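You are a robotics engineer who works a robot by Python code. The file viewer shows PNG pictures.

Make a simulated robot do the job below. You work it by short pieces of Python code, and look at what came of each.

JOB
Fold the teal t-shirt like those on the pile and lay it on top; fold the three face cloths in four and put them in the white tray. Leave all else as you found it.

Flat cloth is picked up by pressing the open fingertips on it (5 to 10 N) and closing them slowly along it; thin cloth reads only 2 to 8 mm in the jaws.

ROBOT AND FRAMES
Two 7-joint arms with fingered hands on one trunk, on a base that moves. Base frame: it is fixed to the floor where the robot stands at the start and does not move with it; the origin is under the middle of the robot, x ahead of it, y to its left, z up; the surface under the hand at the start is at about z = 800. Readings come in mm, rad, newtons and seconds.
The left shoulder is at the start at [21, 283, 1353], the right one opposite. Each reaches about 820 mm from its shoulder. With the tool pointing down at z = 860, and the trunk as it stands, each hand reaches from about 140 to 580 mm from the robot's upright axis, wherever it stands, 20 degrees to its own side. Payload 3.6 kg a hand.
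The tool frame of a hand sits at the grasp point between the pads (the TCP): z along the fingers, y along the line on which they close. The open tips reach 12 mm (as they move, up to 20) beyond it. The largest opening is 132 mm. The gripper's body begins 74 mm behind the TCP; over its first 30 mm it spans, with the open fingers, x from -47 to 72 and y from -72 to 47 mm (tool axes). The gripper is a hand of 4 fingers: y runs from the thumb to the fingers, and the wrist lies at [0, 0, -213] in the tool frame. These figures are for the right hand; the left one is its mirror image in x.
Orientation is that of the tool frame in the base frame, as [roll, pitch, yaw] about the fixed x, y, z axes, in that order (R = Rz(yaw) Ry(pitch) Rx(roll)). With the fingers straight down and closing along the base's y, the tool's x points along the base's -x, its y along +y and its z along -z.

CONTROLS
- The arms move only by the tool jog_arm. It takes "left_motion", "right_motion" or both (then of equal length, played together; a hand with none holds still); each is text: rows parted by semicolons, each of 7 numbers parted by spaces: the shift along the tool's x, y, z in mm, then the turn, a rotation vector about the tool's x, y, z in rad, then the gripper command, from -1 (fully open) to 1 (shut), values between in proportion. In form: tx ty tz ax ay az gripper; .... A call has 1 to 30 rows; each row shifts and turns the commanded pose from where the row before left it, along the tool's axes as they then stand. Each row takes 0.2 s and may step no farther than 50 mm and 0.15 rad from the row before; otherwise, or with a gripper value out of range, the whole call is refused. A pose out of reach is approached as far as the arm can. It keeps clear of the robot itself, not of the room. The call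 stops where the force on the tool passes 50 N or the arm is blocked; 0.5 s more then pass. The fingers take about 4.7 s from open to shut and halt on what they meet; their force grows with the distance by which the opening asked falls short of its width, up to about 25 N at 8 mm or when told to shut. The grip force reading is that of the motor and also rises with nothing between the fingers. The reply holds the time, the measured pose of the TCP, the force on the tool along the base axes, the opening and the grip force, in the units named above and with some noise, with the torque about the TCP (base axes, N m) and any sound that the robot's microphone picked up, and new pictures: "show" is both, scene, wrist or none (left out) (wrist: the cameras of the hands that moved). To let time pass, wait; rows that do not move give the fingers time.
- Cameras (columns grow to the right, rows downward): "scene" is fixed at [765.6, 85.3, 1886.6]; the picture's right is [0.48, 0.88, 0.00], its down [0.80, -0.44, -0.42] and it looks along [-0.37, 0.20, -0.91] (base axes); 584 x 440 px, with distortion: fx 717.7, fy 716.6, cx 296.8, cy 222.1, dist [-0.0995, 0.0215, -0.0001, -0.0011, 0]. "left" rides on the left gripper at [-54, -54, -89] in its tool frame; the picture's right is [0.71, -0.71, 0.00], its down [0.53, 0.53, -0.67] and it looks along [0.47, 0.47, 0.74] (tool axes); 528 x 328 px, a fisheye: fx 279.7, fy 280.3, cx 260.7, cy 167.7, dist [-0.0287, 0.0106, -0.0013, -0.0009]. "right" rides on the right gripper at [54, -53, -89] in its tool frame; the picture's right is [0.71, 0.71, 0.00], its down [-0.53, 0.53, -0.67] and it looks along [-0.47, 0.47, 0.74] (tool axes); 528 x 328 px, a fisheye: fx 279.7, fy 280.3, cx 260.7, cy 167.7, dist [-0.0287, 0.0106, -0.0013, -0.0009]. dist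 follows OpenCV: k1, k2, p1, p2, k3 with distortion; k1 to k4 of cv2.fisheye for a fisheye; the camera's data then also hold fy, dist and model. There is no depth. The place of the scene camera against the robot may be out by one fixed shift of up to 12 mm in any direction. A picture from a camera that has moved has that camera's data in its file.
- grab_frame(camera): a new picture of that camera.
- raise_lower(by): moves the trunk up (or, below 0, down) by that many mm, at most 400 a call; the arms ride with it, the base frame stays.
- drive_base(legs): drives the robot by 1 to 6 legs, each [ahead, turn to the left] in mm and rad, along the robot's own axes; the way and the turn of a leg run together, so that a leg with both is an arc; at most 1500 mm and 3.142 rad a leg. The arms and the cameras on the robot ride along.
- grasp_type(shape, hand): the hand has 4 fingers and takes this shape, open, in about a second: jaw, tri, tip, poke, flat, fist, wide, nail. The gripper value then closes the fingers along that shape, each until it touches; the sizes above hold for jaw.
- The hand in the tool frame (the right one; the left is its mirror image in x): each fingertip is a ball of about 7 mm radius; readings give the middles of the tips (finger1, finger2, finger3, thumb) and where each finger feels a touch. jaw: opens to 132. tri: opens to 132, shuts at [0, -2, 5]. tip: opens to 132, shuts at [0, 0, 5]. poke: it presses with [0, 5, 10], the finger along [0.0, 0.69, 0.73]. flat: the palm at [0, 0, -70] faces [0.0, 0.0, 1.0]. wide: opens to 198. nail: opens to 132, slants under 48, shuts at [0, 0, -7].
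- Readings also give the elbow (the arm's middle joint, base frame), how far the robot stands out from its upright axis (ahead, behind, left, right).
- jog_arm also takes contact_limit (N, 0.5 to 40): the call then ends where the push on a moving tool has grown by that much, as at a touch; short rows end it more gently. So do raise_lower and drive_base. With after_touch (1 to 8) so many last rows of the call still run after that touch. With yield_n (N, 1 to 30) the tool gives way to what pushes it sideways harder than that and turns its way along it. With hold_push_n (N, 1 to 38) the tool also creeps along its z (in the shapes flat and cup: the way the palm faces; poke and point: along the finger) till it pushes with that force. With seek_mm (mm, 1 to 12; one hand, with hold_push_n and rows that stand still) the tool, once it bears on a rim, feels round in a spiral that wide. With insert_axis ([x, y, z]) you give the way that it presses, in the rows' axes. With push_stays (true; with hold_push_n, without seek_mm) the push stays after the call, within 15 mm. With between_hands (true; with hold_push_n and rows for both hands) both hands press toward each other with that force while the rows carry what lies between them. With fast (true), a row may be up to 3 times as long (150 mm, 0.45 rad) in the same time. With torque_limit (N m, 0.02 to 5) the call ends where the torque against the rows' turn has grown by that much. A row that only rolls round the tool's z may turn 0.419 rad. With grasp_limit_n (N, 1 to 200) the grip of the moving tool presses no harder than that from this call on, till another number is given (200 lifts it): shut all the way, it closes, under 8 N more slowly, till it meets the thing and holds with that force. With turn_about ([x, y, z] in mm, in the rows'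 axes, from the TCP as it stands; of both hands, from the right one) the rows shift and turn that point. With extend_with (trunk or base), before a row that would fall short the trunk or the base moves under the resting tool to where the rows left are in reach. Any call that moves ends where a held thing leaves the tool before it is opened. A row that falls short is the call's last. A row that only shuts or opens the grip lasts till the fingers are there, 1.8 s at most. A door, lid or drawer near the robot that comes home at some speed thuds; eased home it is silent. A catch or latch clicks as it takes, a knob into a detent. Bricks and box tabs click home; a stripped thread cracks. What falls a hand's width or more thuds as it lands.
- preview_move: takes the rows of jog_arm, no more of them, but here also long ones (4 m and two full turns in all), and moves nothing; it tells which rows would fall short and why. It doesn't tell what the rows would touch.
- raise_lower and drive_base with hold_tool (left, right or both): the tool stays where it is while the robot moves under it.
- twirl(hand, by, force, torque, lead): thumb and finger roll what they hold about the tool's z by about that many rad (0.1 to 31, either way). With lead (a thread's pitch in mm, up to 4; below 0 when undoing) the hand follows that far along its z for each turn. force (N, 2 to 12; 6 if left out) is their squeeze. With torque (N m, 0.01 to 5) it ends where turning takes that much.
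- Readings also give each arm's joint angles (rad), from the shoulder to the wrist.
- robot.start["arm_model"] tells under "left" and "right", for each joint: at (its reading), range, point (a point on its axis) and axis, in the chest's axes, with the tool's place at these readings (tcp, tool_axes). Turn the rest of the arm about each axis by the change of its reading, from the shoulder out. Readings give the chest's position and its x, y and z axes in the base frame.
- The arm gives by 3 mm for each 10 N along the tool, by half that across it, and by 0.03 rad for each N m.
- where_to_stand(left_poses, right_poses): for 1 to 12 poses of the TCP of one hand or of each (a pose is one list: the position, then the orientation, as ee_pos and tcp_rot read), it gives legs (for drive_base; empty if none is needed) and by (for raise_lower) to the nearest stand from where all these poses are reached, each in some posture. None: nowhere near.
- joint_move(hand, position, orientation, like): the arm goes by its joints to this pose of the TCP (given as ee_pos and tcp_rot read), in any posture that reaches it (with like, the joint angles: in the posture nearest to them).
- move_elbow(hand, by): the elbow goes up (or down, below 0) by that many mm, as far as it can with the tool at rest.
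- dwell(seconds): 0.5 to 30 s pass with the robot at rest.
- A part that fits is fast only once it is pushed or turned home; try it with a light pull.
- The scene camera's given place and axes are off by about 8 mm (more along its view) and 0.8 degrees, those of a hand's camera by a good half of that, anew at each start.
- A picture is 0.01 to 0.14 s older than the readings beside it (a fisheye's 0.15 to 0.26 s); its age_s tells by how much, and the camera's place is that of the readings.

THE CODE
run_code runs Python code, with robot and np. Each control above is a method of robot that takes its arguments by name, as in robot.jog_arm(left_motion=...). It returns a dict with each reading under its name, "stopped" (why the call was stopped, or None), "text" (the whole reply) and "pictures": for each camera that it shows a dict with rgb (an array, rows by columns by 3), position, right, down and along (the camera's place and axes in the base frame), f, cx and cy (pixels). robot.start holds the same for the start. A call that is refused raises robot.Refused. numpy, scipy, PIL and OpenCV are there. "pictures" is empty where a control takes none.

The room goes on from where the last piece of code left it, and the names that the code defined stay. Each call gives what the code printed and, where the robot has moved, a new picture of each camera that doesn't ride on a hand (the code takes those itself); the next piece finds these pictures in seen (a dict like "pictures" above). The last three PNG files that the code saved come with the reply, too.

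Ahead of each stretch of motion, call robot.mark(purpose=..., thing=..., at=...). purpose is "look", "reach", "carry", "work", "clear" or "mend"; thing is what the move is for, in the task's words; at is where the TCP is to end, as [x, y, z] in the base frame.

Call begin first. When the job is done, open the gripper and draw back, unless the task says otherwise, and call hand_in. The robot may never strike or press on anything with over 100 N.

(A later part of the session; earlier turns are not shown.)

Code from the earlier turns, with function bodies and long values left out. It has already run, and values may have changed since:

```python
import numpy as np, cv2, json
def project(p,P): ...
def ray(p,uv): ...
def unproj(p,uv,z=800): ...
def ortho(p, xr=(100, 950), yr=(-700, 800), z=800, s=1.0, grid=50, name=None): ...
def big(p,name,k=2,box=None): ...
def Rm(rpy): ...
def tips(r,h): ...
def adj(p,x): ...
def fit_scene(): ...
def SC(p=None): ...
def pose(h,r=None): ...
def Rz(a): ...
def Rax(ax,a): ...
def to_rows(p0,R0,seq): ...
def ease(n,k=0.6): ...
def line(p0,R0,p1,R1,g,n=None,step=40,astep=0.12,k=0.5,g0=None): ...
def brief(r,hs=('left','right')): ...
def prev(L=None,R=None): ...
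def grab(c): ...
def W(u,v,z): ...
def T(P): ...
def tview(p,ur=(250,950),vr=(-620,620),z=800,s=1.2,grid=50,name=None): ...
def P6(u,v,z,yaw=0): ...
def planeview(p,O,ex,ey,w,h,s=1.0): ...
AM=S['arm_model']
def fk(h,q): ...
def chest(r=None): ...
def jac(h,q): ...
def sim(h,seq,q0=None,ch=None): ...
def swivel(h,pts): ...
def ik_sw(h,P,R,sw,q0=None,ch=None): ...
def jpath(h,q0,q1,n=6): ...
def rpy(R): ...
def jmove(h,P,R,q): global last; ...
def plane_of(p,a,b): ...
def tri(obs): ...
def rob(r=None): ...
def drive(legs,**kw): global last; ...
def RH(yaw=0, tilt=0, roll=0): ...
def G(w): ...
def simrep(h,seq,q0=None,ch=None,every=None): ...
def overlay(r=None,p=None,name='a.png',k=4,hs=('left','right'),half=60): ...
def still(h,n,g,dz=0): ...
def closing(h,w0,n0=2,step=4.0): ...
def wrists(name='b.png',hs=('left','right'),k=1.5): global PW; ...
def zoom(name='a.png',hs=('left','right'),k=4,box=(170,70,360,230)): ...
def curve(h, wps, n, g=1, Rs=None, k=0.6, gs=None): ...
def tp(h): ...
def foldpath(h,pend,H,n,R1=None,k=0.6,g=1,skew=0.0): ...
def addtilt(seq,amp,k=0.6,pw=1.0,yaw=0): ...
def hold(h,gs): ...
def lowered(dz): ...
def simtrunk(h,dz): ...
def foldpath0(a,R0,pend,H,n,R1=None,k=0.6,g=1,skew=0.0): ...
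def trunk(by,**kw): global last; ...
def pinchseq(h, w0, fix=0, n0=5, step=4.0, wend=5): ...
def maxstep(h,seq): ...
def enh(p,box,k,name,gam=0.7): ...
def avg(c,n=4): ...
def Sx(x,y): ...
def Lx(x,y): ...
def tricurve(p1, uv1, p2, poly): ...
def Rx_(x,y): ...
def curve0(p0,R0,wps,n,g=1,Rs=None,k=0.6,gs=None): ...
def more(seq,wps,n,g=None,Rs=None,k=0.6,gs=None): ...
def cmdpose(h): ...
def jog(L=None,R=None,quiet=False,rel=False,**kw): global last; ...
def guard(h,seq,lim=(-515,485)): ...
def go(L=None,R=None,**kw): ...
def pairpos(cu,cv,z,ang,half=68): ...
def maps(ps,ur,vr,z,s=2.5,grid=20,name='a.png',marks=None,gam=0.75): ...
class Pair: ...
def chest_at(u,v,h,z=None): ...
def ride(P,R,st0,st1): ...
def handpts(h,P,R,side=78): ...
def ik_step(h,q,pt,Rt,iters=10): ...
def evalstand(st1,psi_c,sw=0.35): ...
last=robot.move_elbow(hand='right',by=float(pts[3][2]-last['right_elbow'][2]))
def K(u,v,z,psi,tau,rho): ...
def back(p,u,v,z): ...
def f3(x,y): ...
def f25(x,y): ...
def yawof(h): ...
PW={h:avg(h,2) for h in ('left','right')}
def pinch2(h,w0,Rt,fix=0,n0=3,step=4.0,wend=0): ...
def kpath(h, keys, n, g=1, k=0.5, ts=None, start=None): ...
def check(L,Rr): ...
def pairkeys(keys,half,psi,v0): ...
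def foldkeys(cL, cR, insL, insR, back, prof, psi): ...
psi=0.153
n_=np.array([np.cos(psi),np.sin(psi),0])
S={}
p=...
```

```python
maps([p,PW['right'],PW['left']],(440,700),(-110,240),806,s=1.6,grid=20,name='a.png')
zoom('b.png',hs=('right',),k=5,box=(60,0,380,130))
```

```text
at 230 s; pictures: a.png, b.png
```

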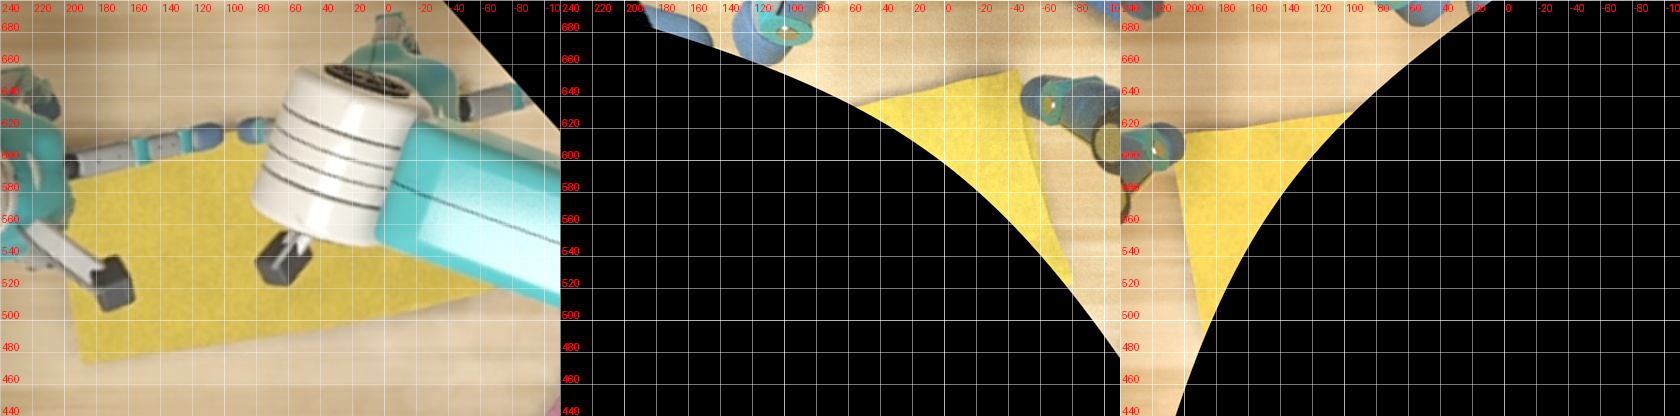

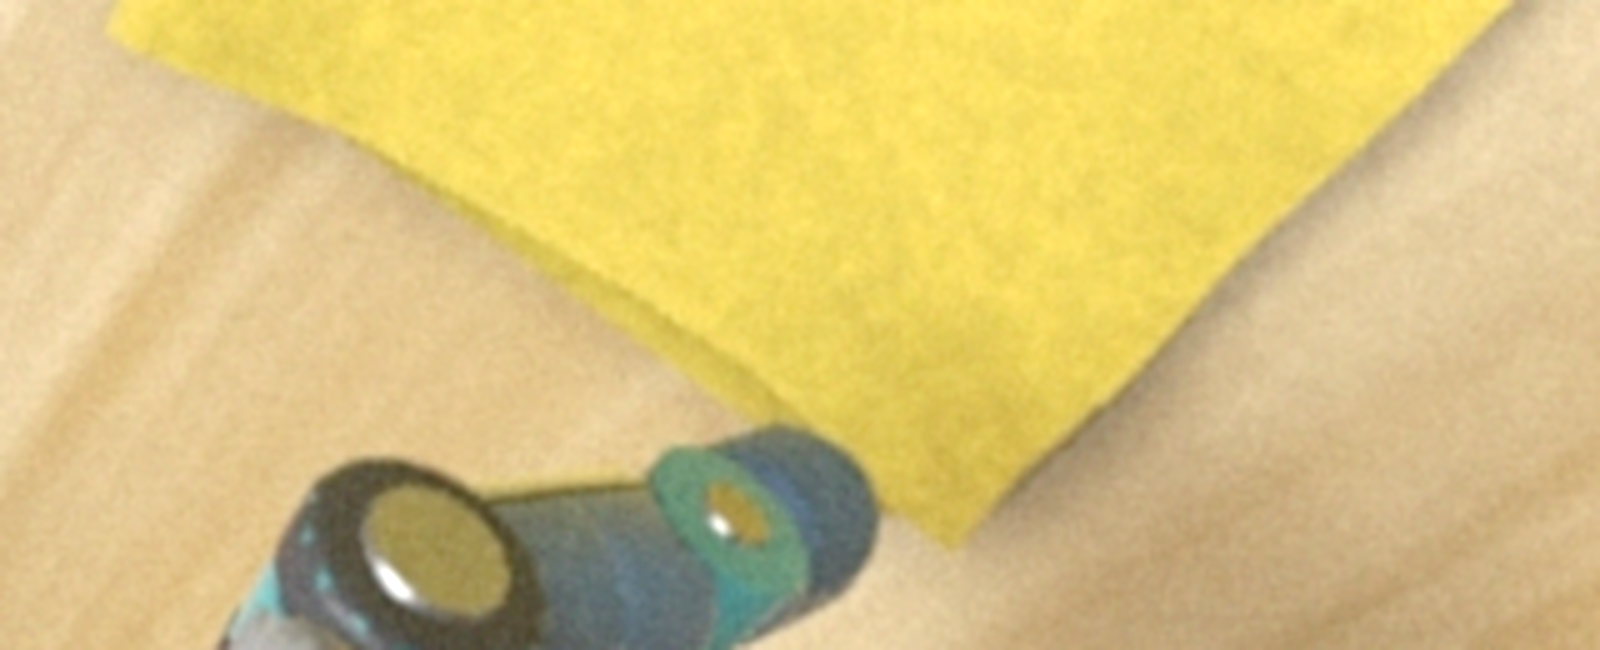

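```python
def hdist(L,Rr):
    o=[]
    for a,b in zip(L,Rr):
        pa,wa=handpts('left',a[0],a[1],side=96); pb,wb=handpts('right',b[0],b[1],side=96)
        pa=np.vstack([pa,wa,T(a[0]),T(a[0]-100*a[1][:,2])]); pb=np.vstack([pb,wb,T(b[0]),T(b[0]-100*b[1][:,2])])
        o.append(np.linalg.norm(pa[:,None]-pb[None],axis=2).min())
    return np.round(o)
y2=0.22-np.pi/2
mid=np.array([586.,-60.]); e2=np.array([-np.sin(0.22),np.cos(0.22)])
c=mid+e2*10
L=kpath('left',[(600,110,890,-0.35,0),(588,0,885,-1.1,-0.05),(c[0],c[1],850,y2,-0.12)],18,g=G(40),ts=[0.36,0.72,1])
Rr=kpath('right',[(610,-130,905,0.45,0),(555,-230,925,0.95,0),(530,-275,930,1.25,0)],18,g=G(44),ts=[0.3,0.68,1])
print(check(L,Rr)); print(hdist(L,Rr))
L3=kpath('left',[(c[0],c[1],820,y2,-0.12)],4,start=L[-1][:2]); print(check(L+L3,None))
```

```text
left n 18 maxerr 0.0 elbow v 115.0 253.0 z min 1091.0 end elbow [ 379.  115. 1117.] margins [1.91 0.29 1.48 0.87 2.1  0.32 2.46]
   (np.float64(24.4), np.float64(0.149))
right n 18 maxerr 0.0 elbow v -564.0 -306.0 z min 1108.0 end elbow [ 511. -564. 1154.] margins [1.78 0.57 1.54 0.26 1.86 0.33 1.93]
   (np.float64(23.7), np.float64(0.094))
  dist [220. 242. 259. 253. 242. 243.]
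every row is in reach
True
[ 15.  23.  32.  42.  53.  63.  76.  90. 102. 114. 127. 141. 140. 138.
 139. 141. 143. 145.]
left n 22 maxerr 0.0 elbow v 100.0 253.0 z min 1091.0 end elbow [ 374.  100. 1114.] margins [1.91 0.24 1.46 0.73 2.1  0.32 2.42]
   (np.float64(24.4), np.float64(0.149))
left hand would fall short: row 11, 12, 13, 14, 15, 16, 17, 18, 20, 21, 22 (row 11: the arm would meet the other arm; short by 19.0 mm and 0.122 rad; the last pose is in reach with the trunk moved by -300.0 mm; with extend_with the robot looks for a place from which the rows are in reach)
False
at 230 s; pictures: scene
```

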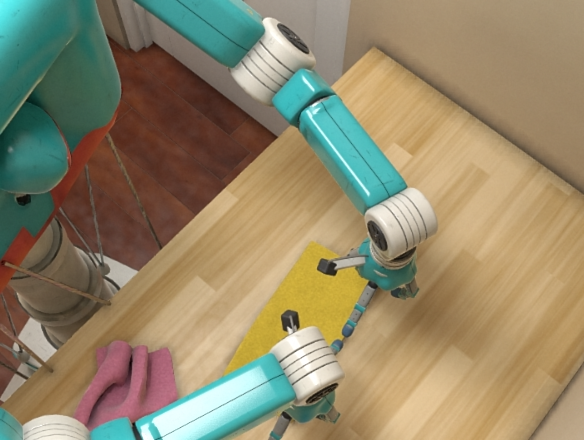

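```python
L=kpath('left',[(600,110,890,-0.35,0),(588,0,885,-1.0,-0.05),(c[0],c[1],850,y2,-0.12)],20,g=G(40),ts=[0.36,0.72,1])
for end in [(670,-265,900,0.9,0),(700,-270,900,0.9,0),(640,-255,890,1.0,0.1)]:
    Rr=kpath('right',[(655,-130,895,0.4,0),end],20,g=G(44),ts=[0.35,1])
    L3=kpath('left',[(c[0],c[1],820,y2,-0.12)],4,start=L[-1][:2])
    print(check(L+L3,Rr+[Rr[-1]]*4)); print(hdist(L,Rr))
```

```text
left n 24 maxerr 0.0 elbow v 100.0 253.0 z min 1091.0 end elbow [ 374.  100. 1114.] margins [1.91 0.24 1.46 0.73 2.11 0.32 2.42]
   (np.float64(22.0), np.float64(0.116))
right n 24 maxerr 0.0 elbow v -518.0 -301.0 z min 1116.0 end elbow [ 534. -518. 1146.] margins [1.87 0.56 1.62 0.83 1.8  0.41 1.93]
   (np.float64(15.8), np.float64(0.049))
  dist [219. 235. 248. 242. 228. 229. 235. 240.]
every row is in reach
True
[ 13.  20.  28.  36.  45.  55.  64.  74.  84.  93. 102. 101.  93.  90.
  87.  85.  84.  85.  86.  88.]
left n 24 maxerr 0.0 elbow v 100.0 253.0 z min 1091.0 end elbow [ 374.  100. 1114.] margins [1.91 0.24 1.46 0.73 2.11 0.32 2.42]
   (np.float64(22.0), np.float64(0.116))
right n 24 maxerr 0.0 elbow v -509.0 -302.0 z min 1116.0 end elbow [ 541. -509. 1151.] margins [1.91 0.56 1.62 0.93 1.77 0.41 1.93]
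   (np.float64(16.0), np.float64(0.049))
  dist [219. 235. 247. 244. 234. 240. 250. 257.]
every row is in reach
True
[ 13.  20.  27.  35.  44.  54.  64.  74.  85.  96. 107. 100.  93.  90.
  88.  87.  87.  89.  92.  95.]
left n 24 maxerr 0.0 elbow v 100.0 253.0 z min 1091.0 end elbow [ 374.  100. 1114.] margins [1.91 0.24 1.46 0.73 2.11 0.32 2.42]
   (np.float64(22.0), np.float64(0.116))
right n 24 maxerr 0.0 elbow v -538.0 -301.0 z min 1117.0 end elbow [ 519. -538. 1139.] margins [1.8  0.56 1.61 0.68 1.87 0.41 1.93]
   (np.float64(15.6), np.float64(0.06))
  dist [219. 236. 248. 240. 221. 216. 216. 219.]
every row is in reach
True
[ 14.  21.  29.  38.  47.  56.  65.  73.  81.  88.  95. 101.  99.  97.
  95.  94.  93.  94.  95.  96.]
at 230 s; pictures: scene
```

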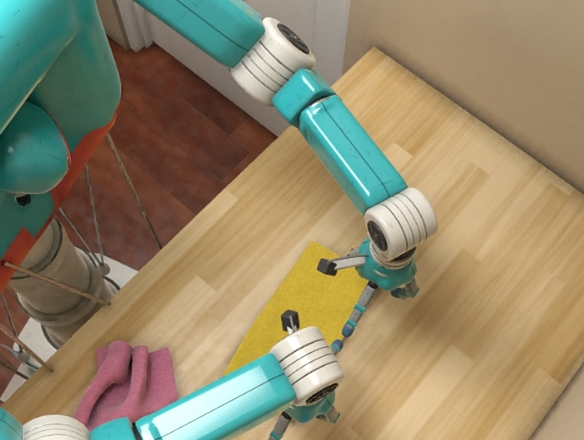

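```python
Rr=kpath('right',[(660,-130,900,0.4,0),(700,-265,920,0.9,0)],20,g=G(44),ts=[0.35,1])
if check(L,Rr):
    robot.mark(purpose='reach',thing='yellow face cloth',at=[float(x) for x in L[-1][0]])
    go(L,Rr)
    p=avg('scene',4); wrists('b.png')
    maps([p,PW['left']],(440,700),(-110,240),808,s=2.2,grid=20,name='a.png',marks=T(tips(last,'left')))
    PB1=avg('right',4)
```

```text
left n 20 maxerr 0.0 elbow v 115.0 253.0 z min 1091.0 end elbow [ 379.  115. 1117.] margins [1.91 0.29 1.48 0.87 2.11 0.32 2.46]
   (np.float64(22.0), np.float64(0.116))
right n 20 maxerr 0.0 elbow v -508.0 -301.0 z min 1118.0 end elbow [ 545. -508. 1157.] margins [1.93 0.56 1.62 0.92 1.76 0.4  1.93]
   (np.float64(16.1), np.float64(0.049))
  dist [219. 236. 249. 245. 235. 241. 251.]
every row is in reach
t 234.4 stopped: None
  left [585.  -49.4 849.9] F [0.2 0.5 0.2] open 40.5 gf 0.0 elbow [ 378.  115. 1117.]
  right [ 700.5 -264.7  920.1] F [-0.2  0.2  0.4] open 42.9 gf 0.1 elbow [ 546. -511. 1163.]
at 234 s; pictures: scene, b.png, a.png
```

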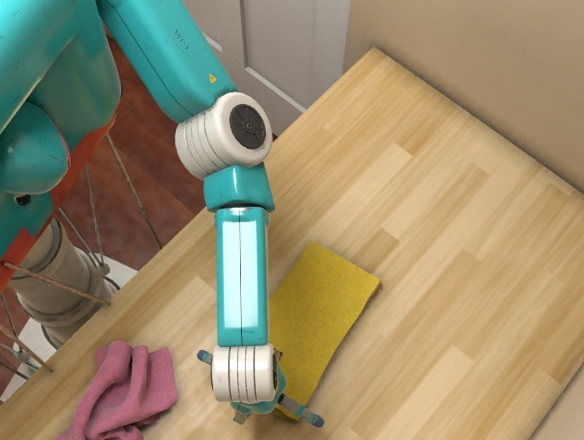

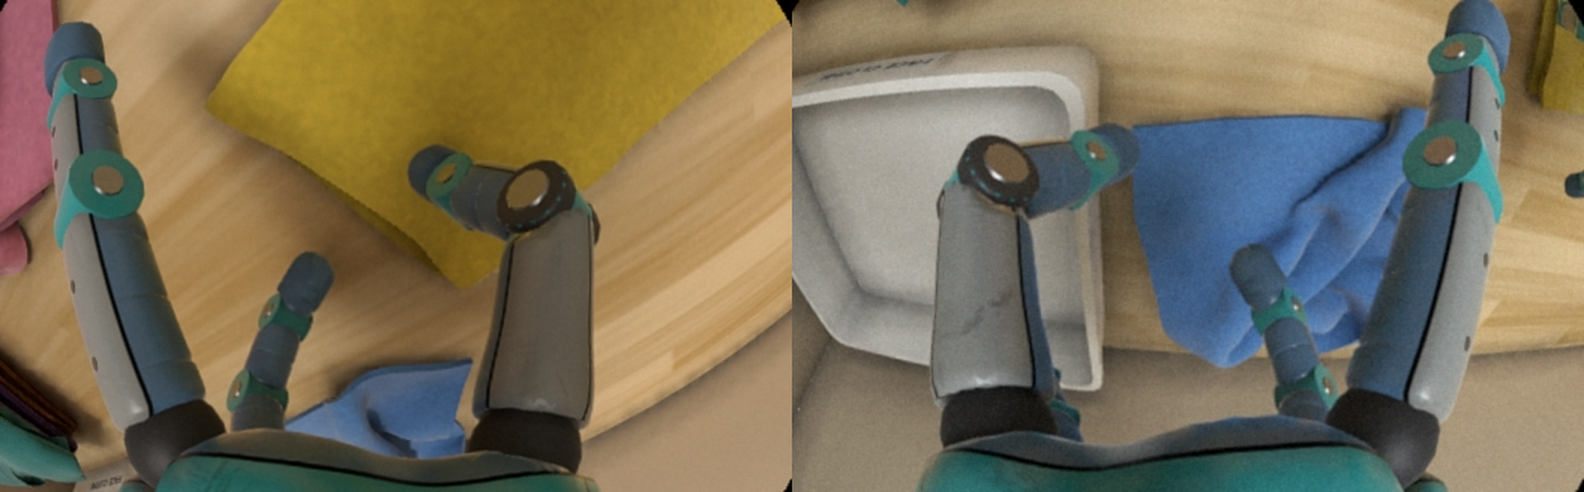

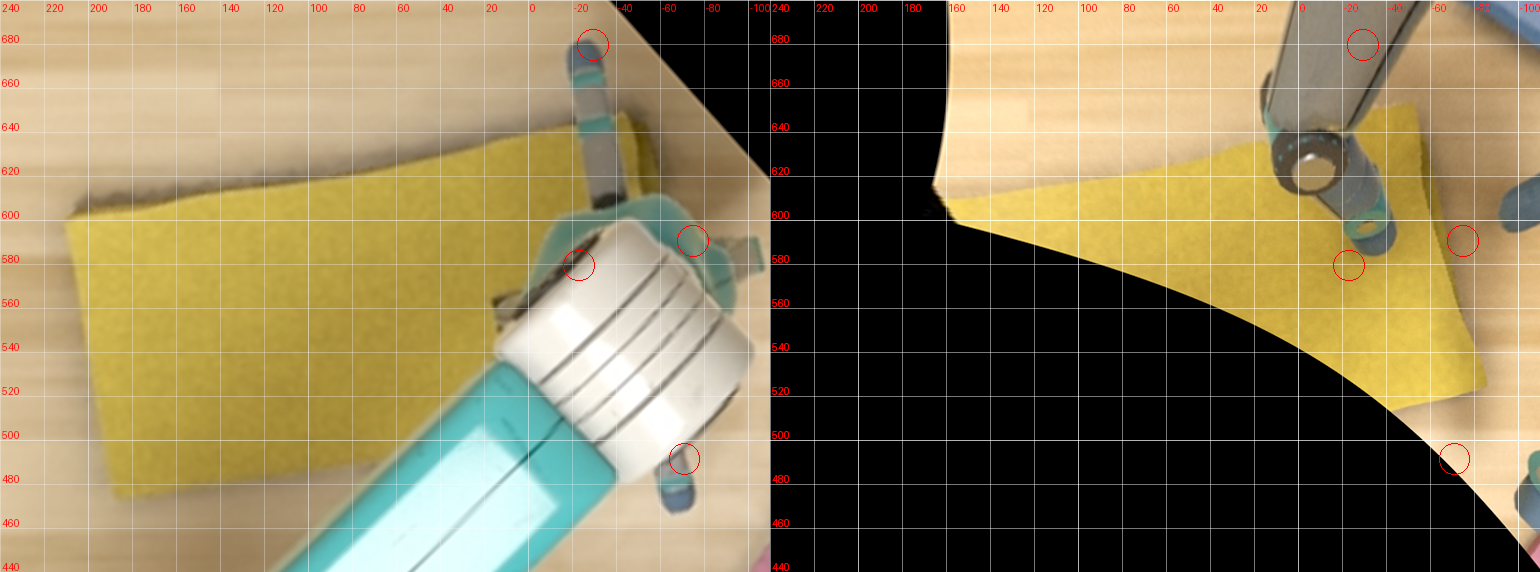

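```python
c=np.array([586.,-55.])
L=kpath('left',[(c[0],c[1],836,y2,-0.12),(c[0],c[1],825,y2,-0.12)],5,g=G(40))
go(L)
jog(hold('left',[G(40)]*5),rel=True,hold_push_n=7)
print(last['left_fingertips'], [ (k,last[k]) for k in last if 'touch' in k and 'left' in k])
wrists('b.png',hs=('left',),k=2)
```

```text
t 236.2 stopped: None
  left [585.6 -55.7 825. ] F [ 0.5 -0.2  0.3] open 40.5 gf 0.0 elbow [ 389.  102. 1136.]
t 237.4 stopped: None
  left [585.6 -55.5 817.1] F [-0.1 -0.7  5.6] open 41.8 gf 0.1 elbow [ 392.   99. 1140.]
[[-96.1, -0.1, -9.4], [-0.1, 25.6, 3.7], [96.5, -0.2, -9.2], [-0.2, -27.8, 4.8]] [('left_touch', [None, [0.1, 25.3, 12.4], None, None])]
at 237 s; pictures: scene, b.png
```

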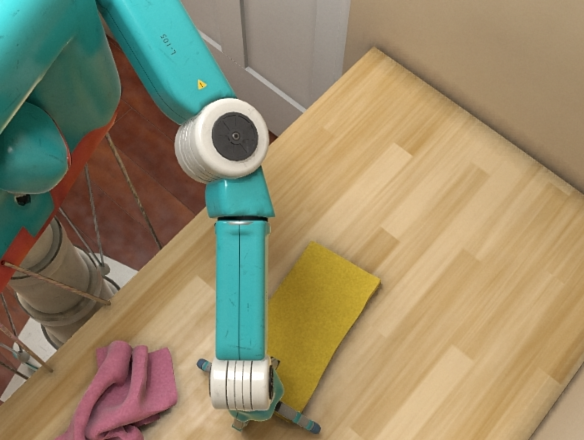

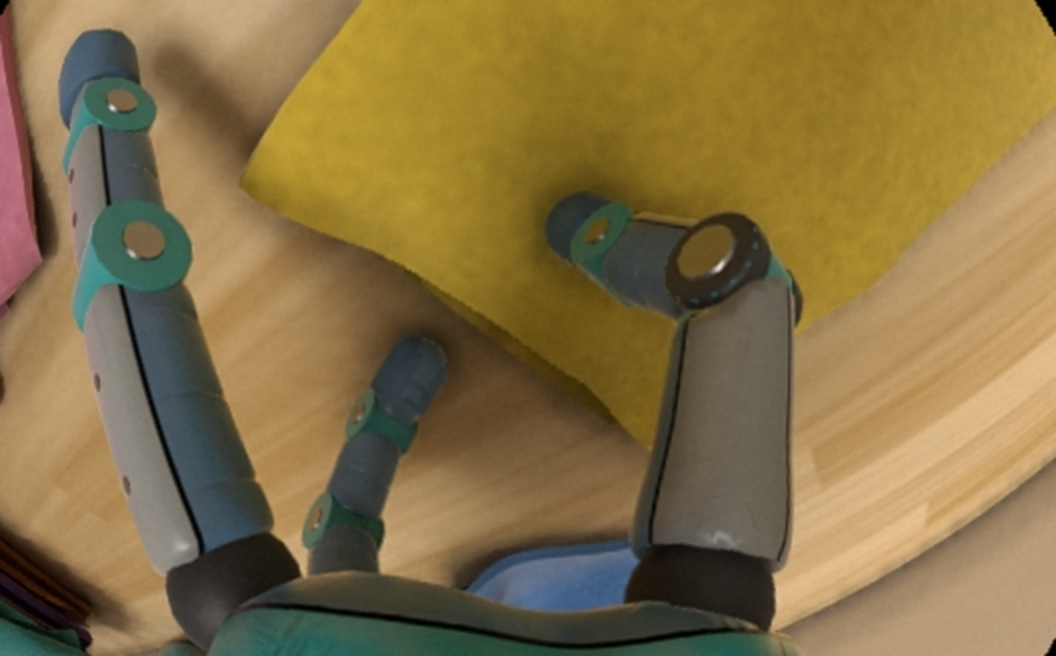

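```python
jog(pinch2('left',40,RH(y2,-0.12),fix=-0.6,n0=1),rel=True,hold_push_n=7)
print(last['left_fingertips'], last['left_touch'])
p=avg('scene',3); wrists('b.png',k=1.5)
maps([p],(440,700),(-110,240),808,s=2.2,grid=20,name='a.png',marks=T(tips(last,'left')))
```

```text
t 239.8 stopped: None
  left [582.8 -46.4 817.6] F [ 0.1 -2.   6.7] open 14.1 gf 24.7 elbow [ 395.  114. 1143.]
Traceback (most recent call last):
  File "code91", line 2, in <module>
    print(last['left_fingertips'], last['left_touch'])
                                   ~~~~^^^^^^^^^^^^^^
KeyError: 'left_touch'
at 240 s; pictures: scene
```

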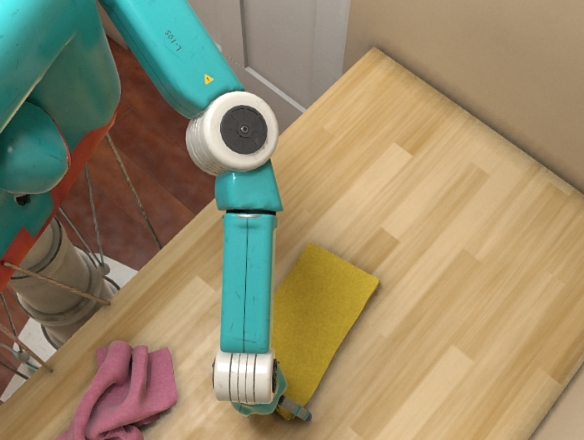

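```python
print(last['left_fingertips'])
p=avg('scene',3); wrists('b.png',k=1.5)
maps([p],(440,700),(-110,240),808,s=2.2,grid=20,name='a.png',marks=T(tips(last,'left')))
zoom('c.png',hs=('left',),k=5,box=(130,60,380,230))
```

```text
[[-75.9, 0.1, 3.7], [-0.3, 4.5, 0.3], [76.6, -0.4, 3.6], [-0.3, -8.8, 3.3]]
at 240 s; pictures: b.png, a.png, c.png
```

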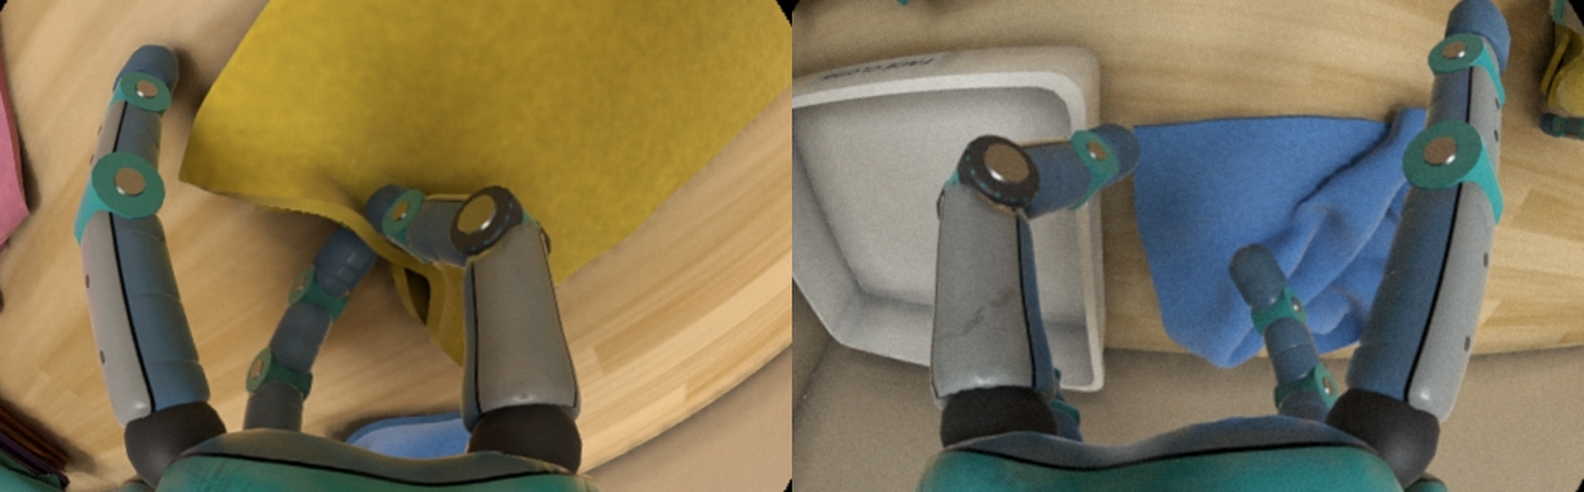

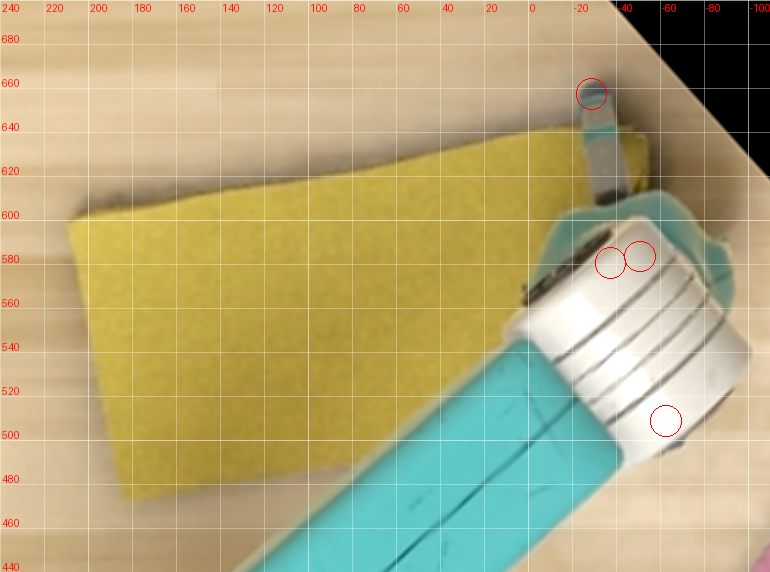

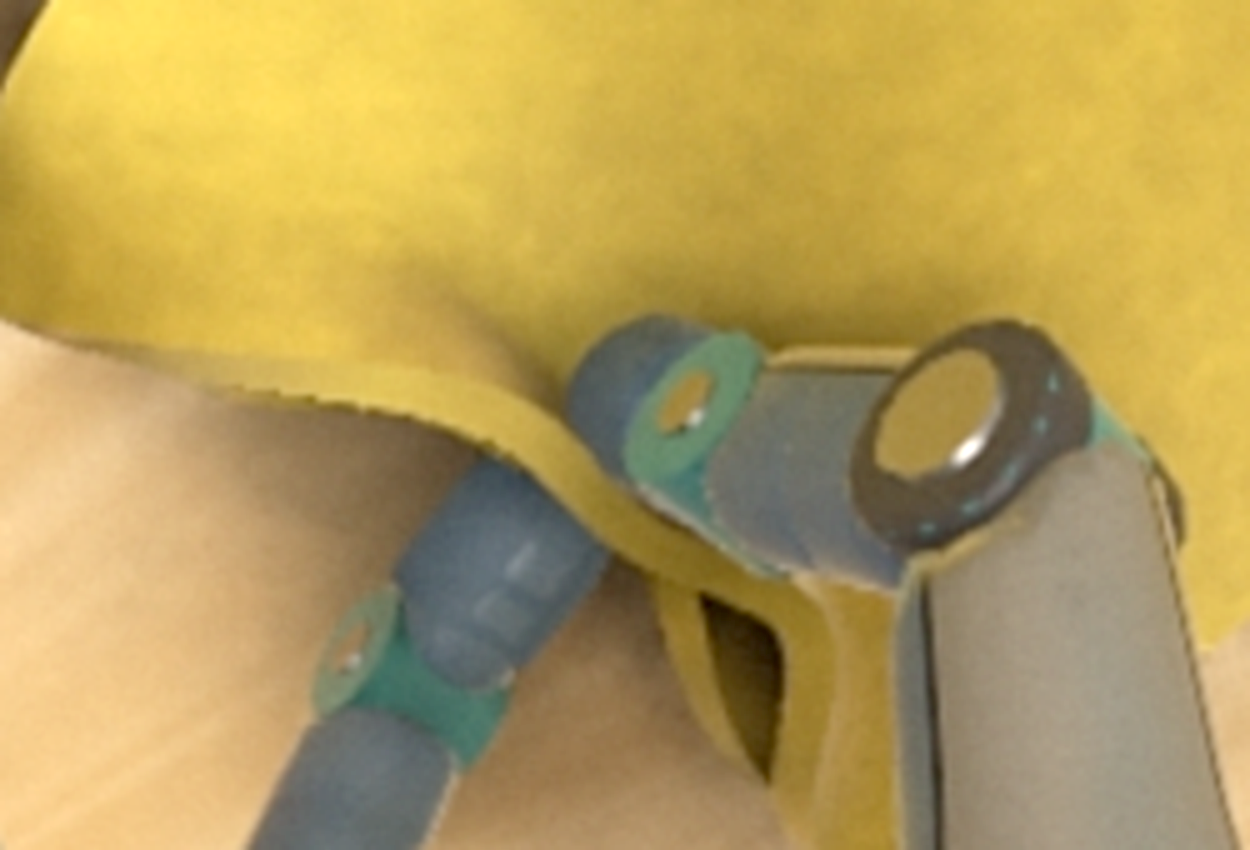

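```python
a0=np.array([583.,-46.]); a1=np.array([541.,177.]); d_=(a1-a0)
def fk_(f,z,t): 
    q=a0+d_*f; return (q[0],q[1],z,0.22-0.05*f-np.pi/2,t)
L=kpath('left',[fk_(0.03,845,-0.12),fk_(0.14,880,-0.1)],7,g=1)
if check(L,None):
    robot.mark(purpose='work',thing='yellow face cloth',at=[float(x) for x in W(541,177,835)])
    go(L)
    p=avg('scene',3); wrists('b.png',k=1.5)
    maps([p],(440,700),(-110,240),808,s=2.2,grid=20,name='a.png',marks=T(tips(last,'left')))
```

```text
left n 7 maxerr 0.0 elbow v 116.0 182.0 z min 1144.0 end elbow [ 406.  182. 1167.] margins [1.81 0.31 1.13 0.78 1.73 0.57 2.54]
   (np.float64(13.0), np.float64(0.006))
every row is in reach
t 241.7 stopped: None
  left [577.3 -12.9 880.2] F [0.1 0.1 0.1] open 13.6 gf 25.1 elbow [ 406.  184. 1166.]
at 242 s; pictures: scene, b.png, a.png
```

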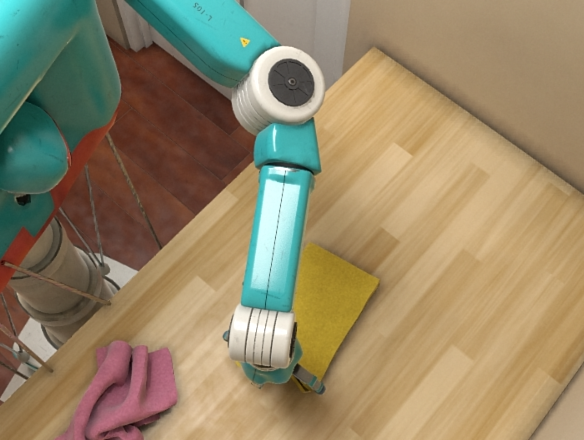

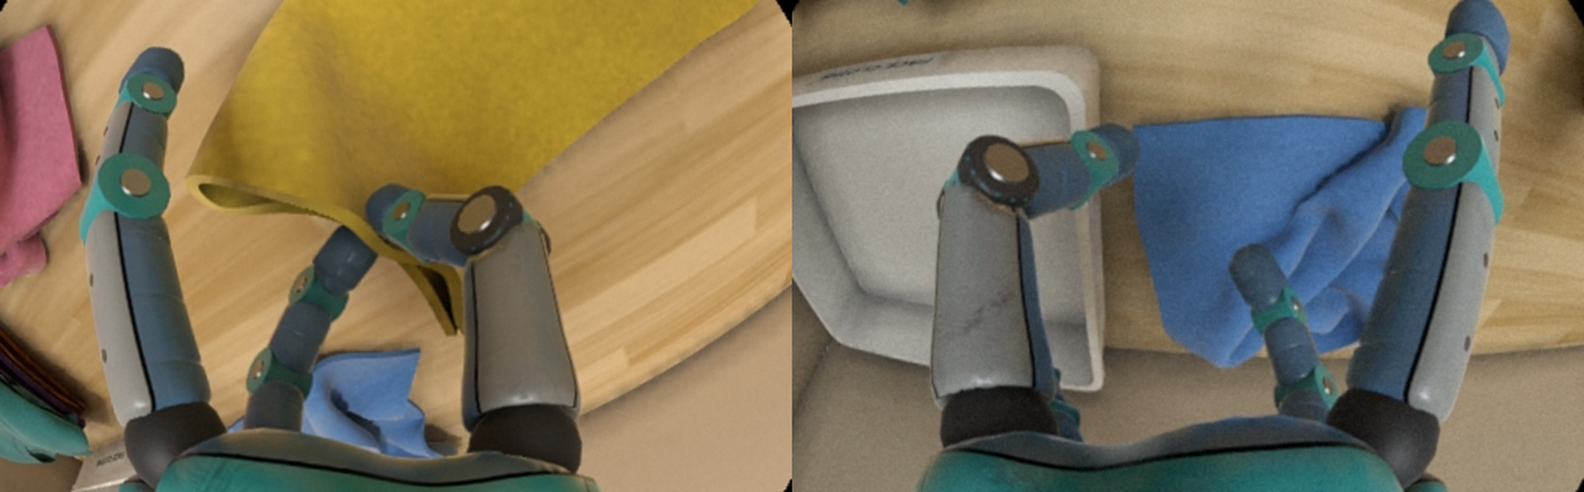

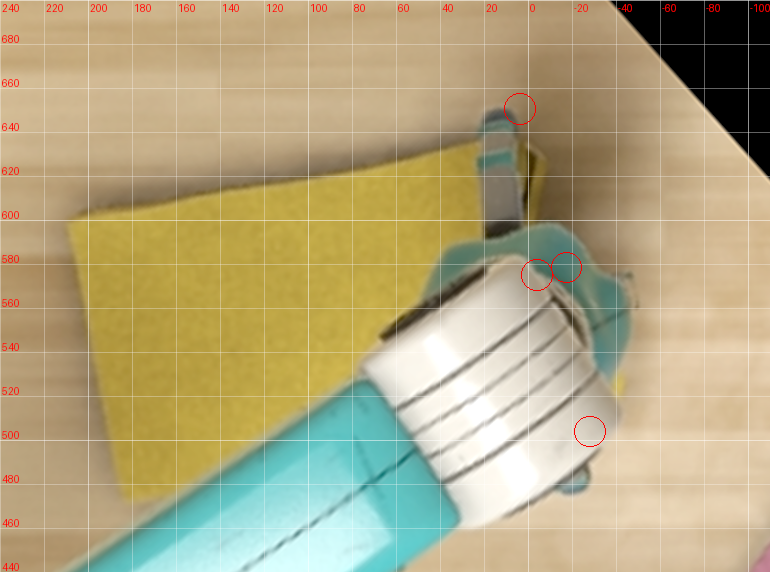

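```python
L=kpath('left',[fk_(0.3,903,-0.05),fk_(0.5,910,0.05),fk_(0.72,890,0.15),fk_(0.9,855,0.25)],16,g=1)
if check(L,None):
    go(L)
    p=avg('scene',3); wrists('b.png',hs=('left',),k=2)
    maps([p,PW['left']],(440,700),(-40,260),810,s=2.5,grid=20,name='a.png',marks=T(tips(last,'left')))
```

```text
left n 16 maxerr 0.0 elbow v 192.0 352.0 z min 1151.0 end elbow [ 303.  352. 1151.] margins [1.82 0.56 1.2  0.94 1.57 0.55 2.19]
   (np.float64(15.9), np.float64(0.033))
every row is in reach
t 245.4 stopped: None
  left [545.4 154.4 854.6] F [-0.2 -0.7 -0.8] open 13.2 gf 25.5 elbow [ 302.  353. 1153.]
at 245 s; pictures: scene, b.png, a.png
```

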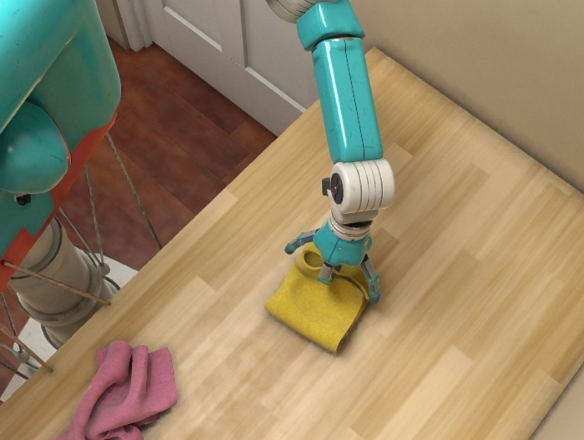

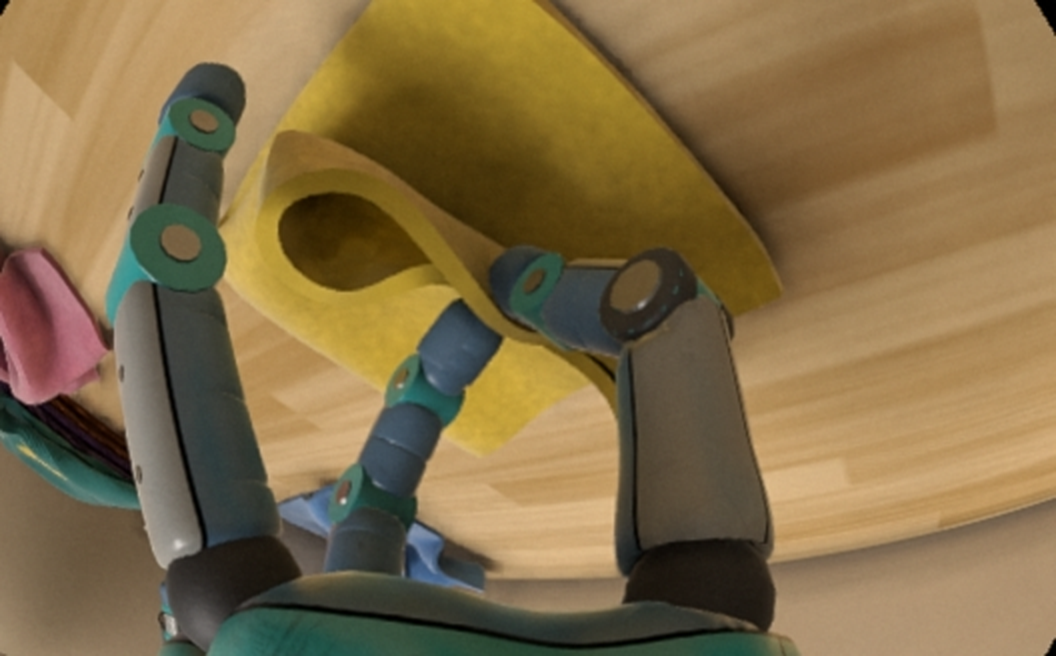

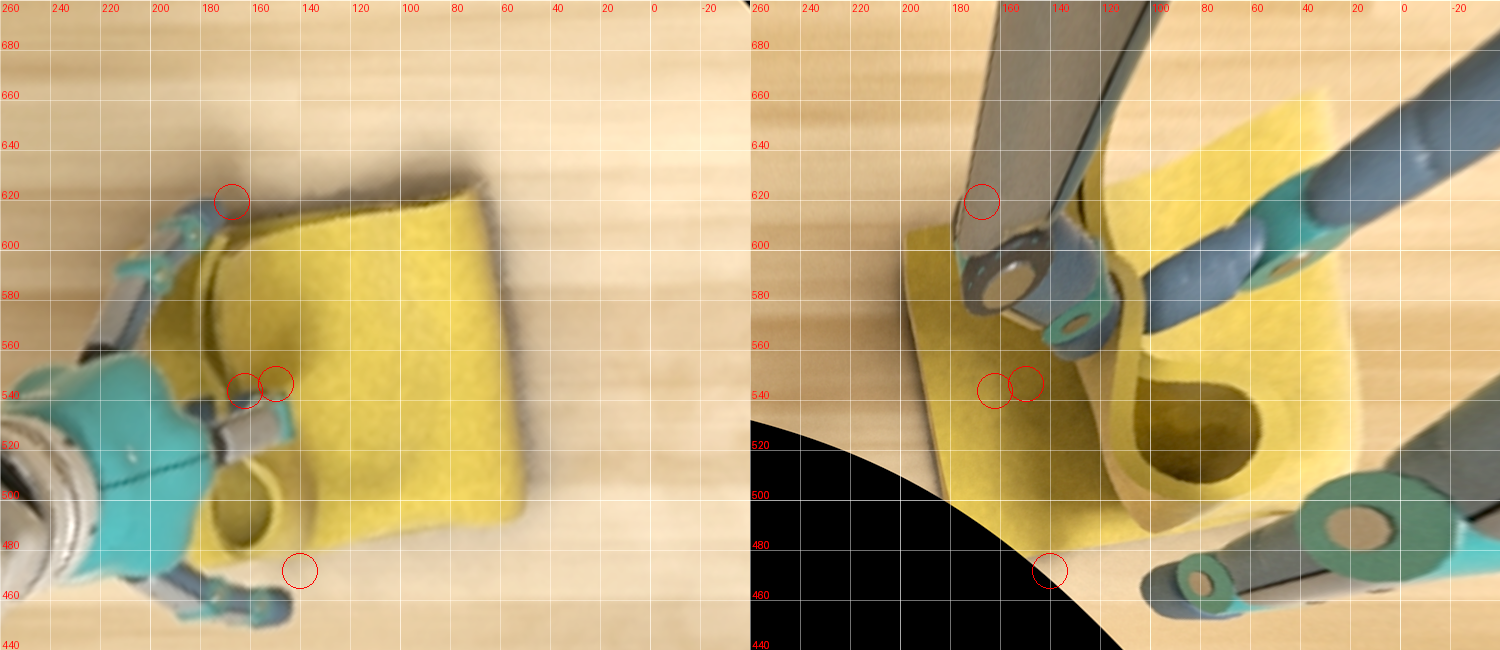

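```python
L=kpath('left',[(543,166,845,0.17-np.pi/2,0.38),(542,175,838,0.165-np.pi/2,0.5)],6,g=1)
if check(L,None):
    go(L)
    p=avg('scene',3); wrists('b.png',hs=('left',),k=2)
    maps([p,PW['left']],(440,700),(-40,260),810,s=2.5,grid=20,name='a.png',marks=T(tips(last,'left')))
```

```text
left n 6 maxerr 0.0 elbow v 354.0 362.0 z min 1132.0 end elbow [ 270.  362. 1132.] margins [1.89 1.12 1.35 1.03 1.3  0.91 1.8 ]
   (np.float64(5.6), np.float64(0.055))
every row is in reach
t 247.0 stopped: None
  left [541.4 175.1 837.9] F [-0.5 -1.1 -1.3] open 13.2 gf 25.1 elbow [ 269.  363. 1132.]
at 247 s; pictures: scene, b.png, a.png
```

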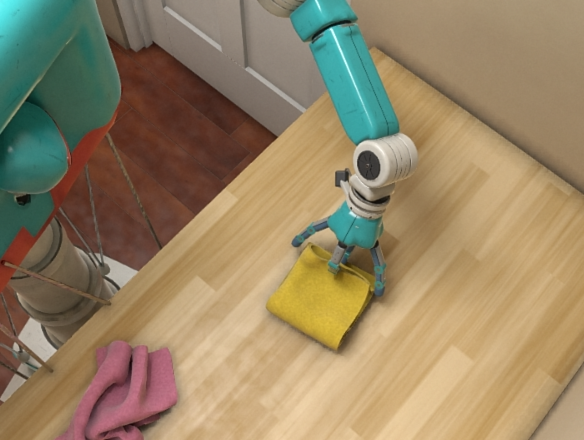

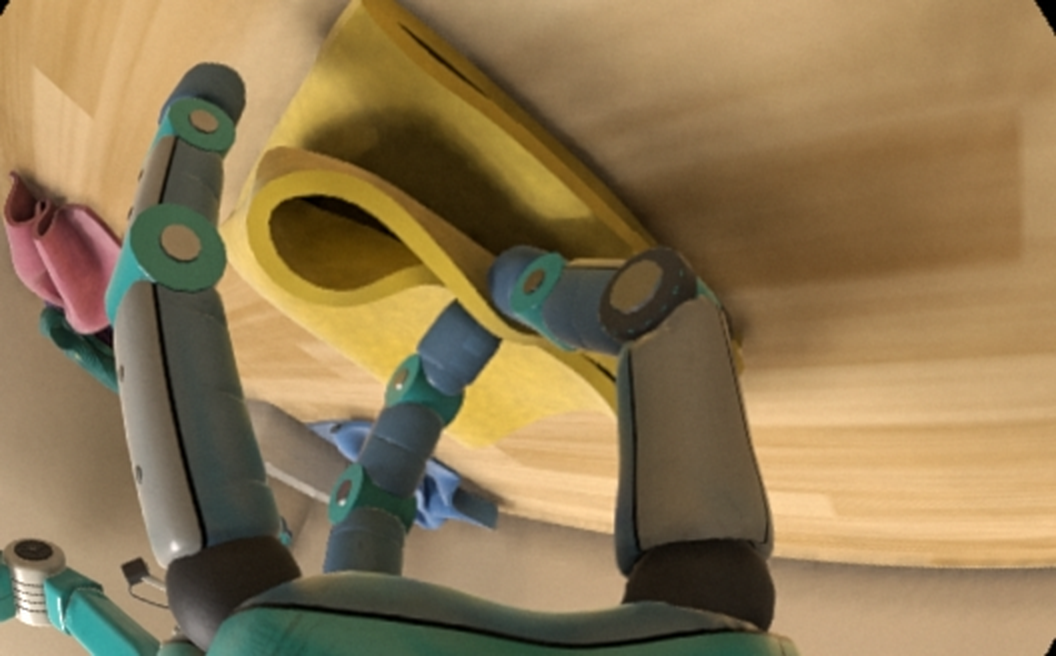

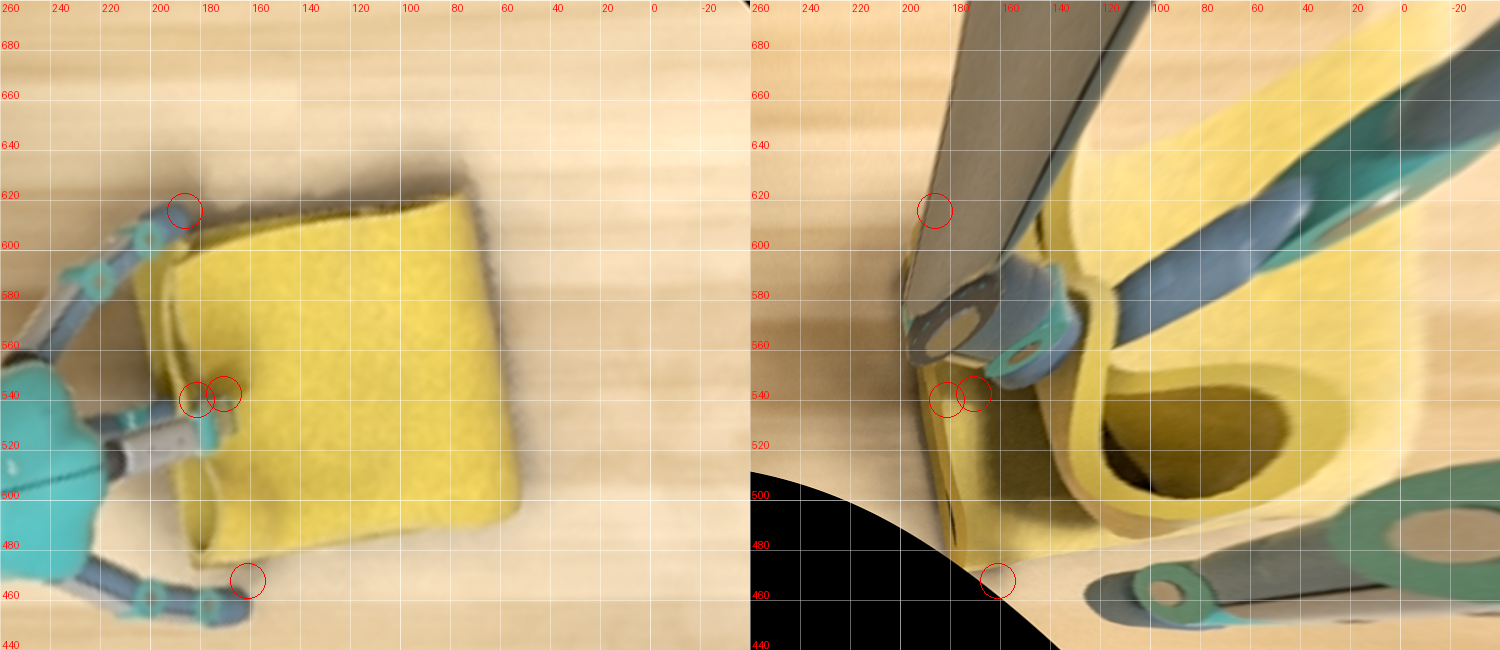

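```python
big(PB1,'b.png',3)
tview(PB1,ur=(640,960),vr=(-600,-60),z=865,s=1.6,grid=20,name='a.png'); tview(PB1,ur=(640,960),vr=(-600,-60),z=804,s=1.6,grid=20,name='c.png')
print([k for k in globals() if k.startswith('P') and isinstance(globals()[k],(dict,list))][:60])
print(T(PB1['position']))
```

```text
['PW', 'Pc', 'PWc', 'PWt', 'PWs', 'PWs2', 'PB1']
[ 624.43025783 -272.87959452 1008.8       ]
at 247 s; pictures: b.png, a.png, c.png
```

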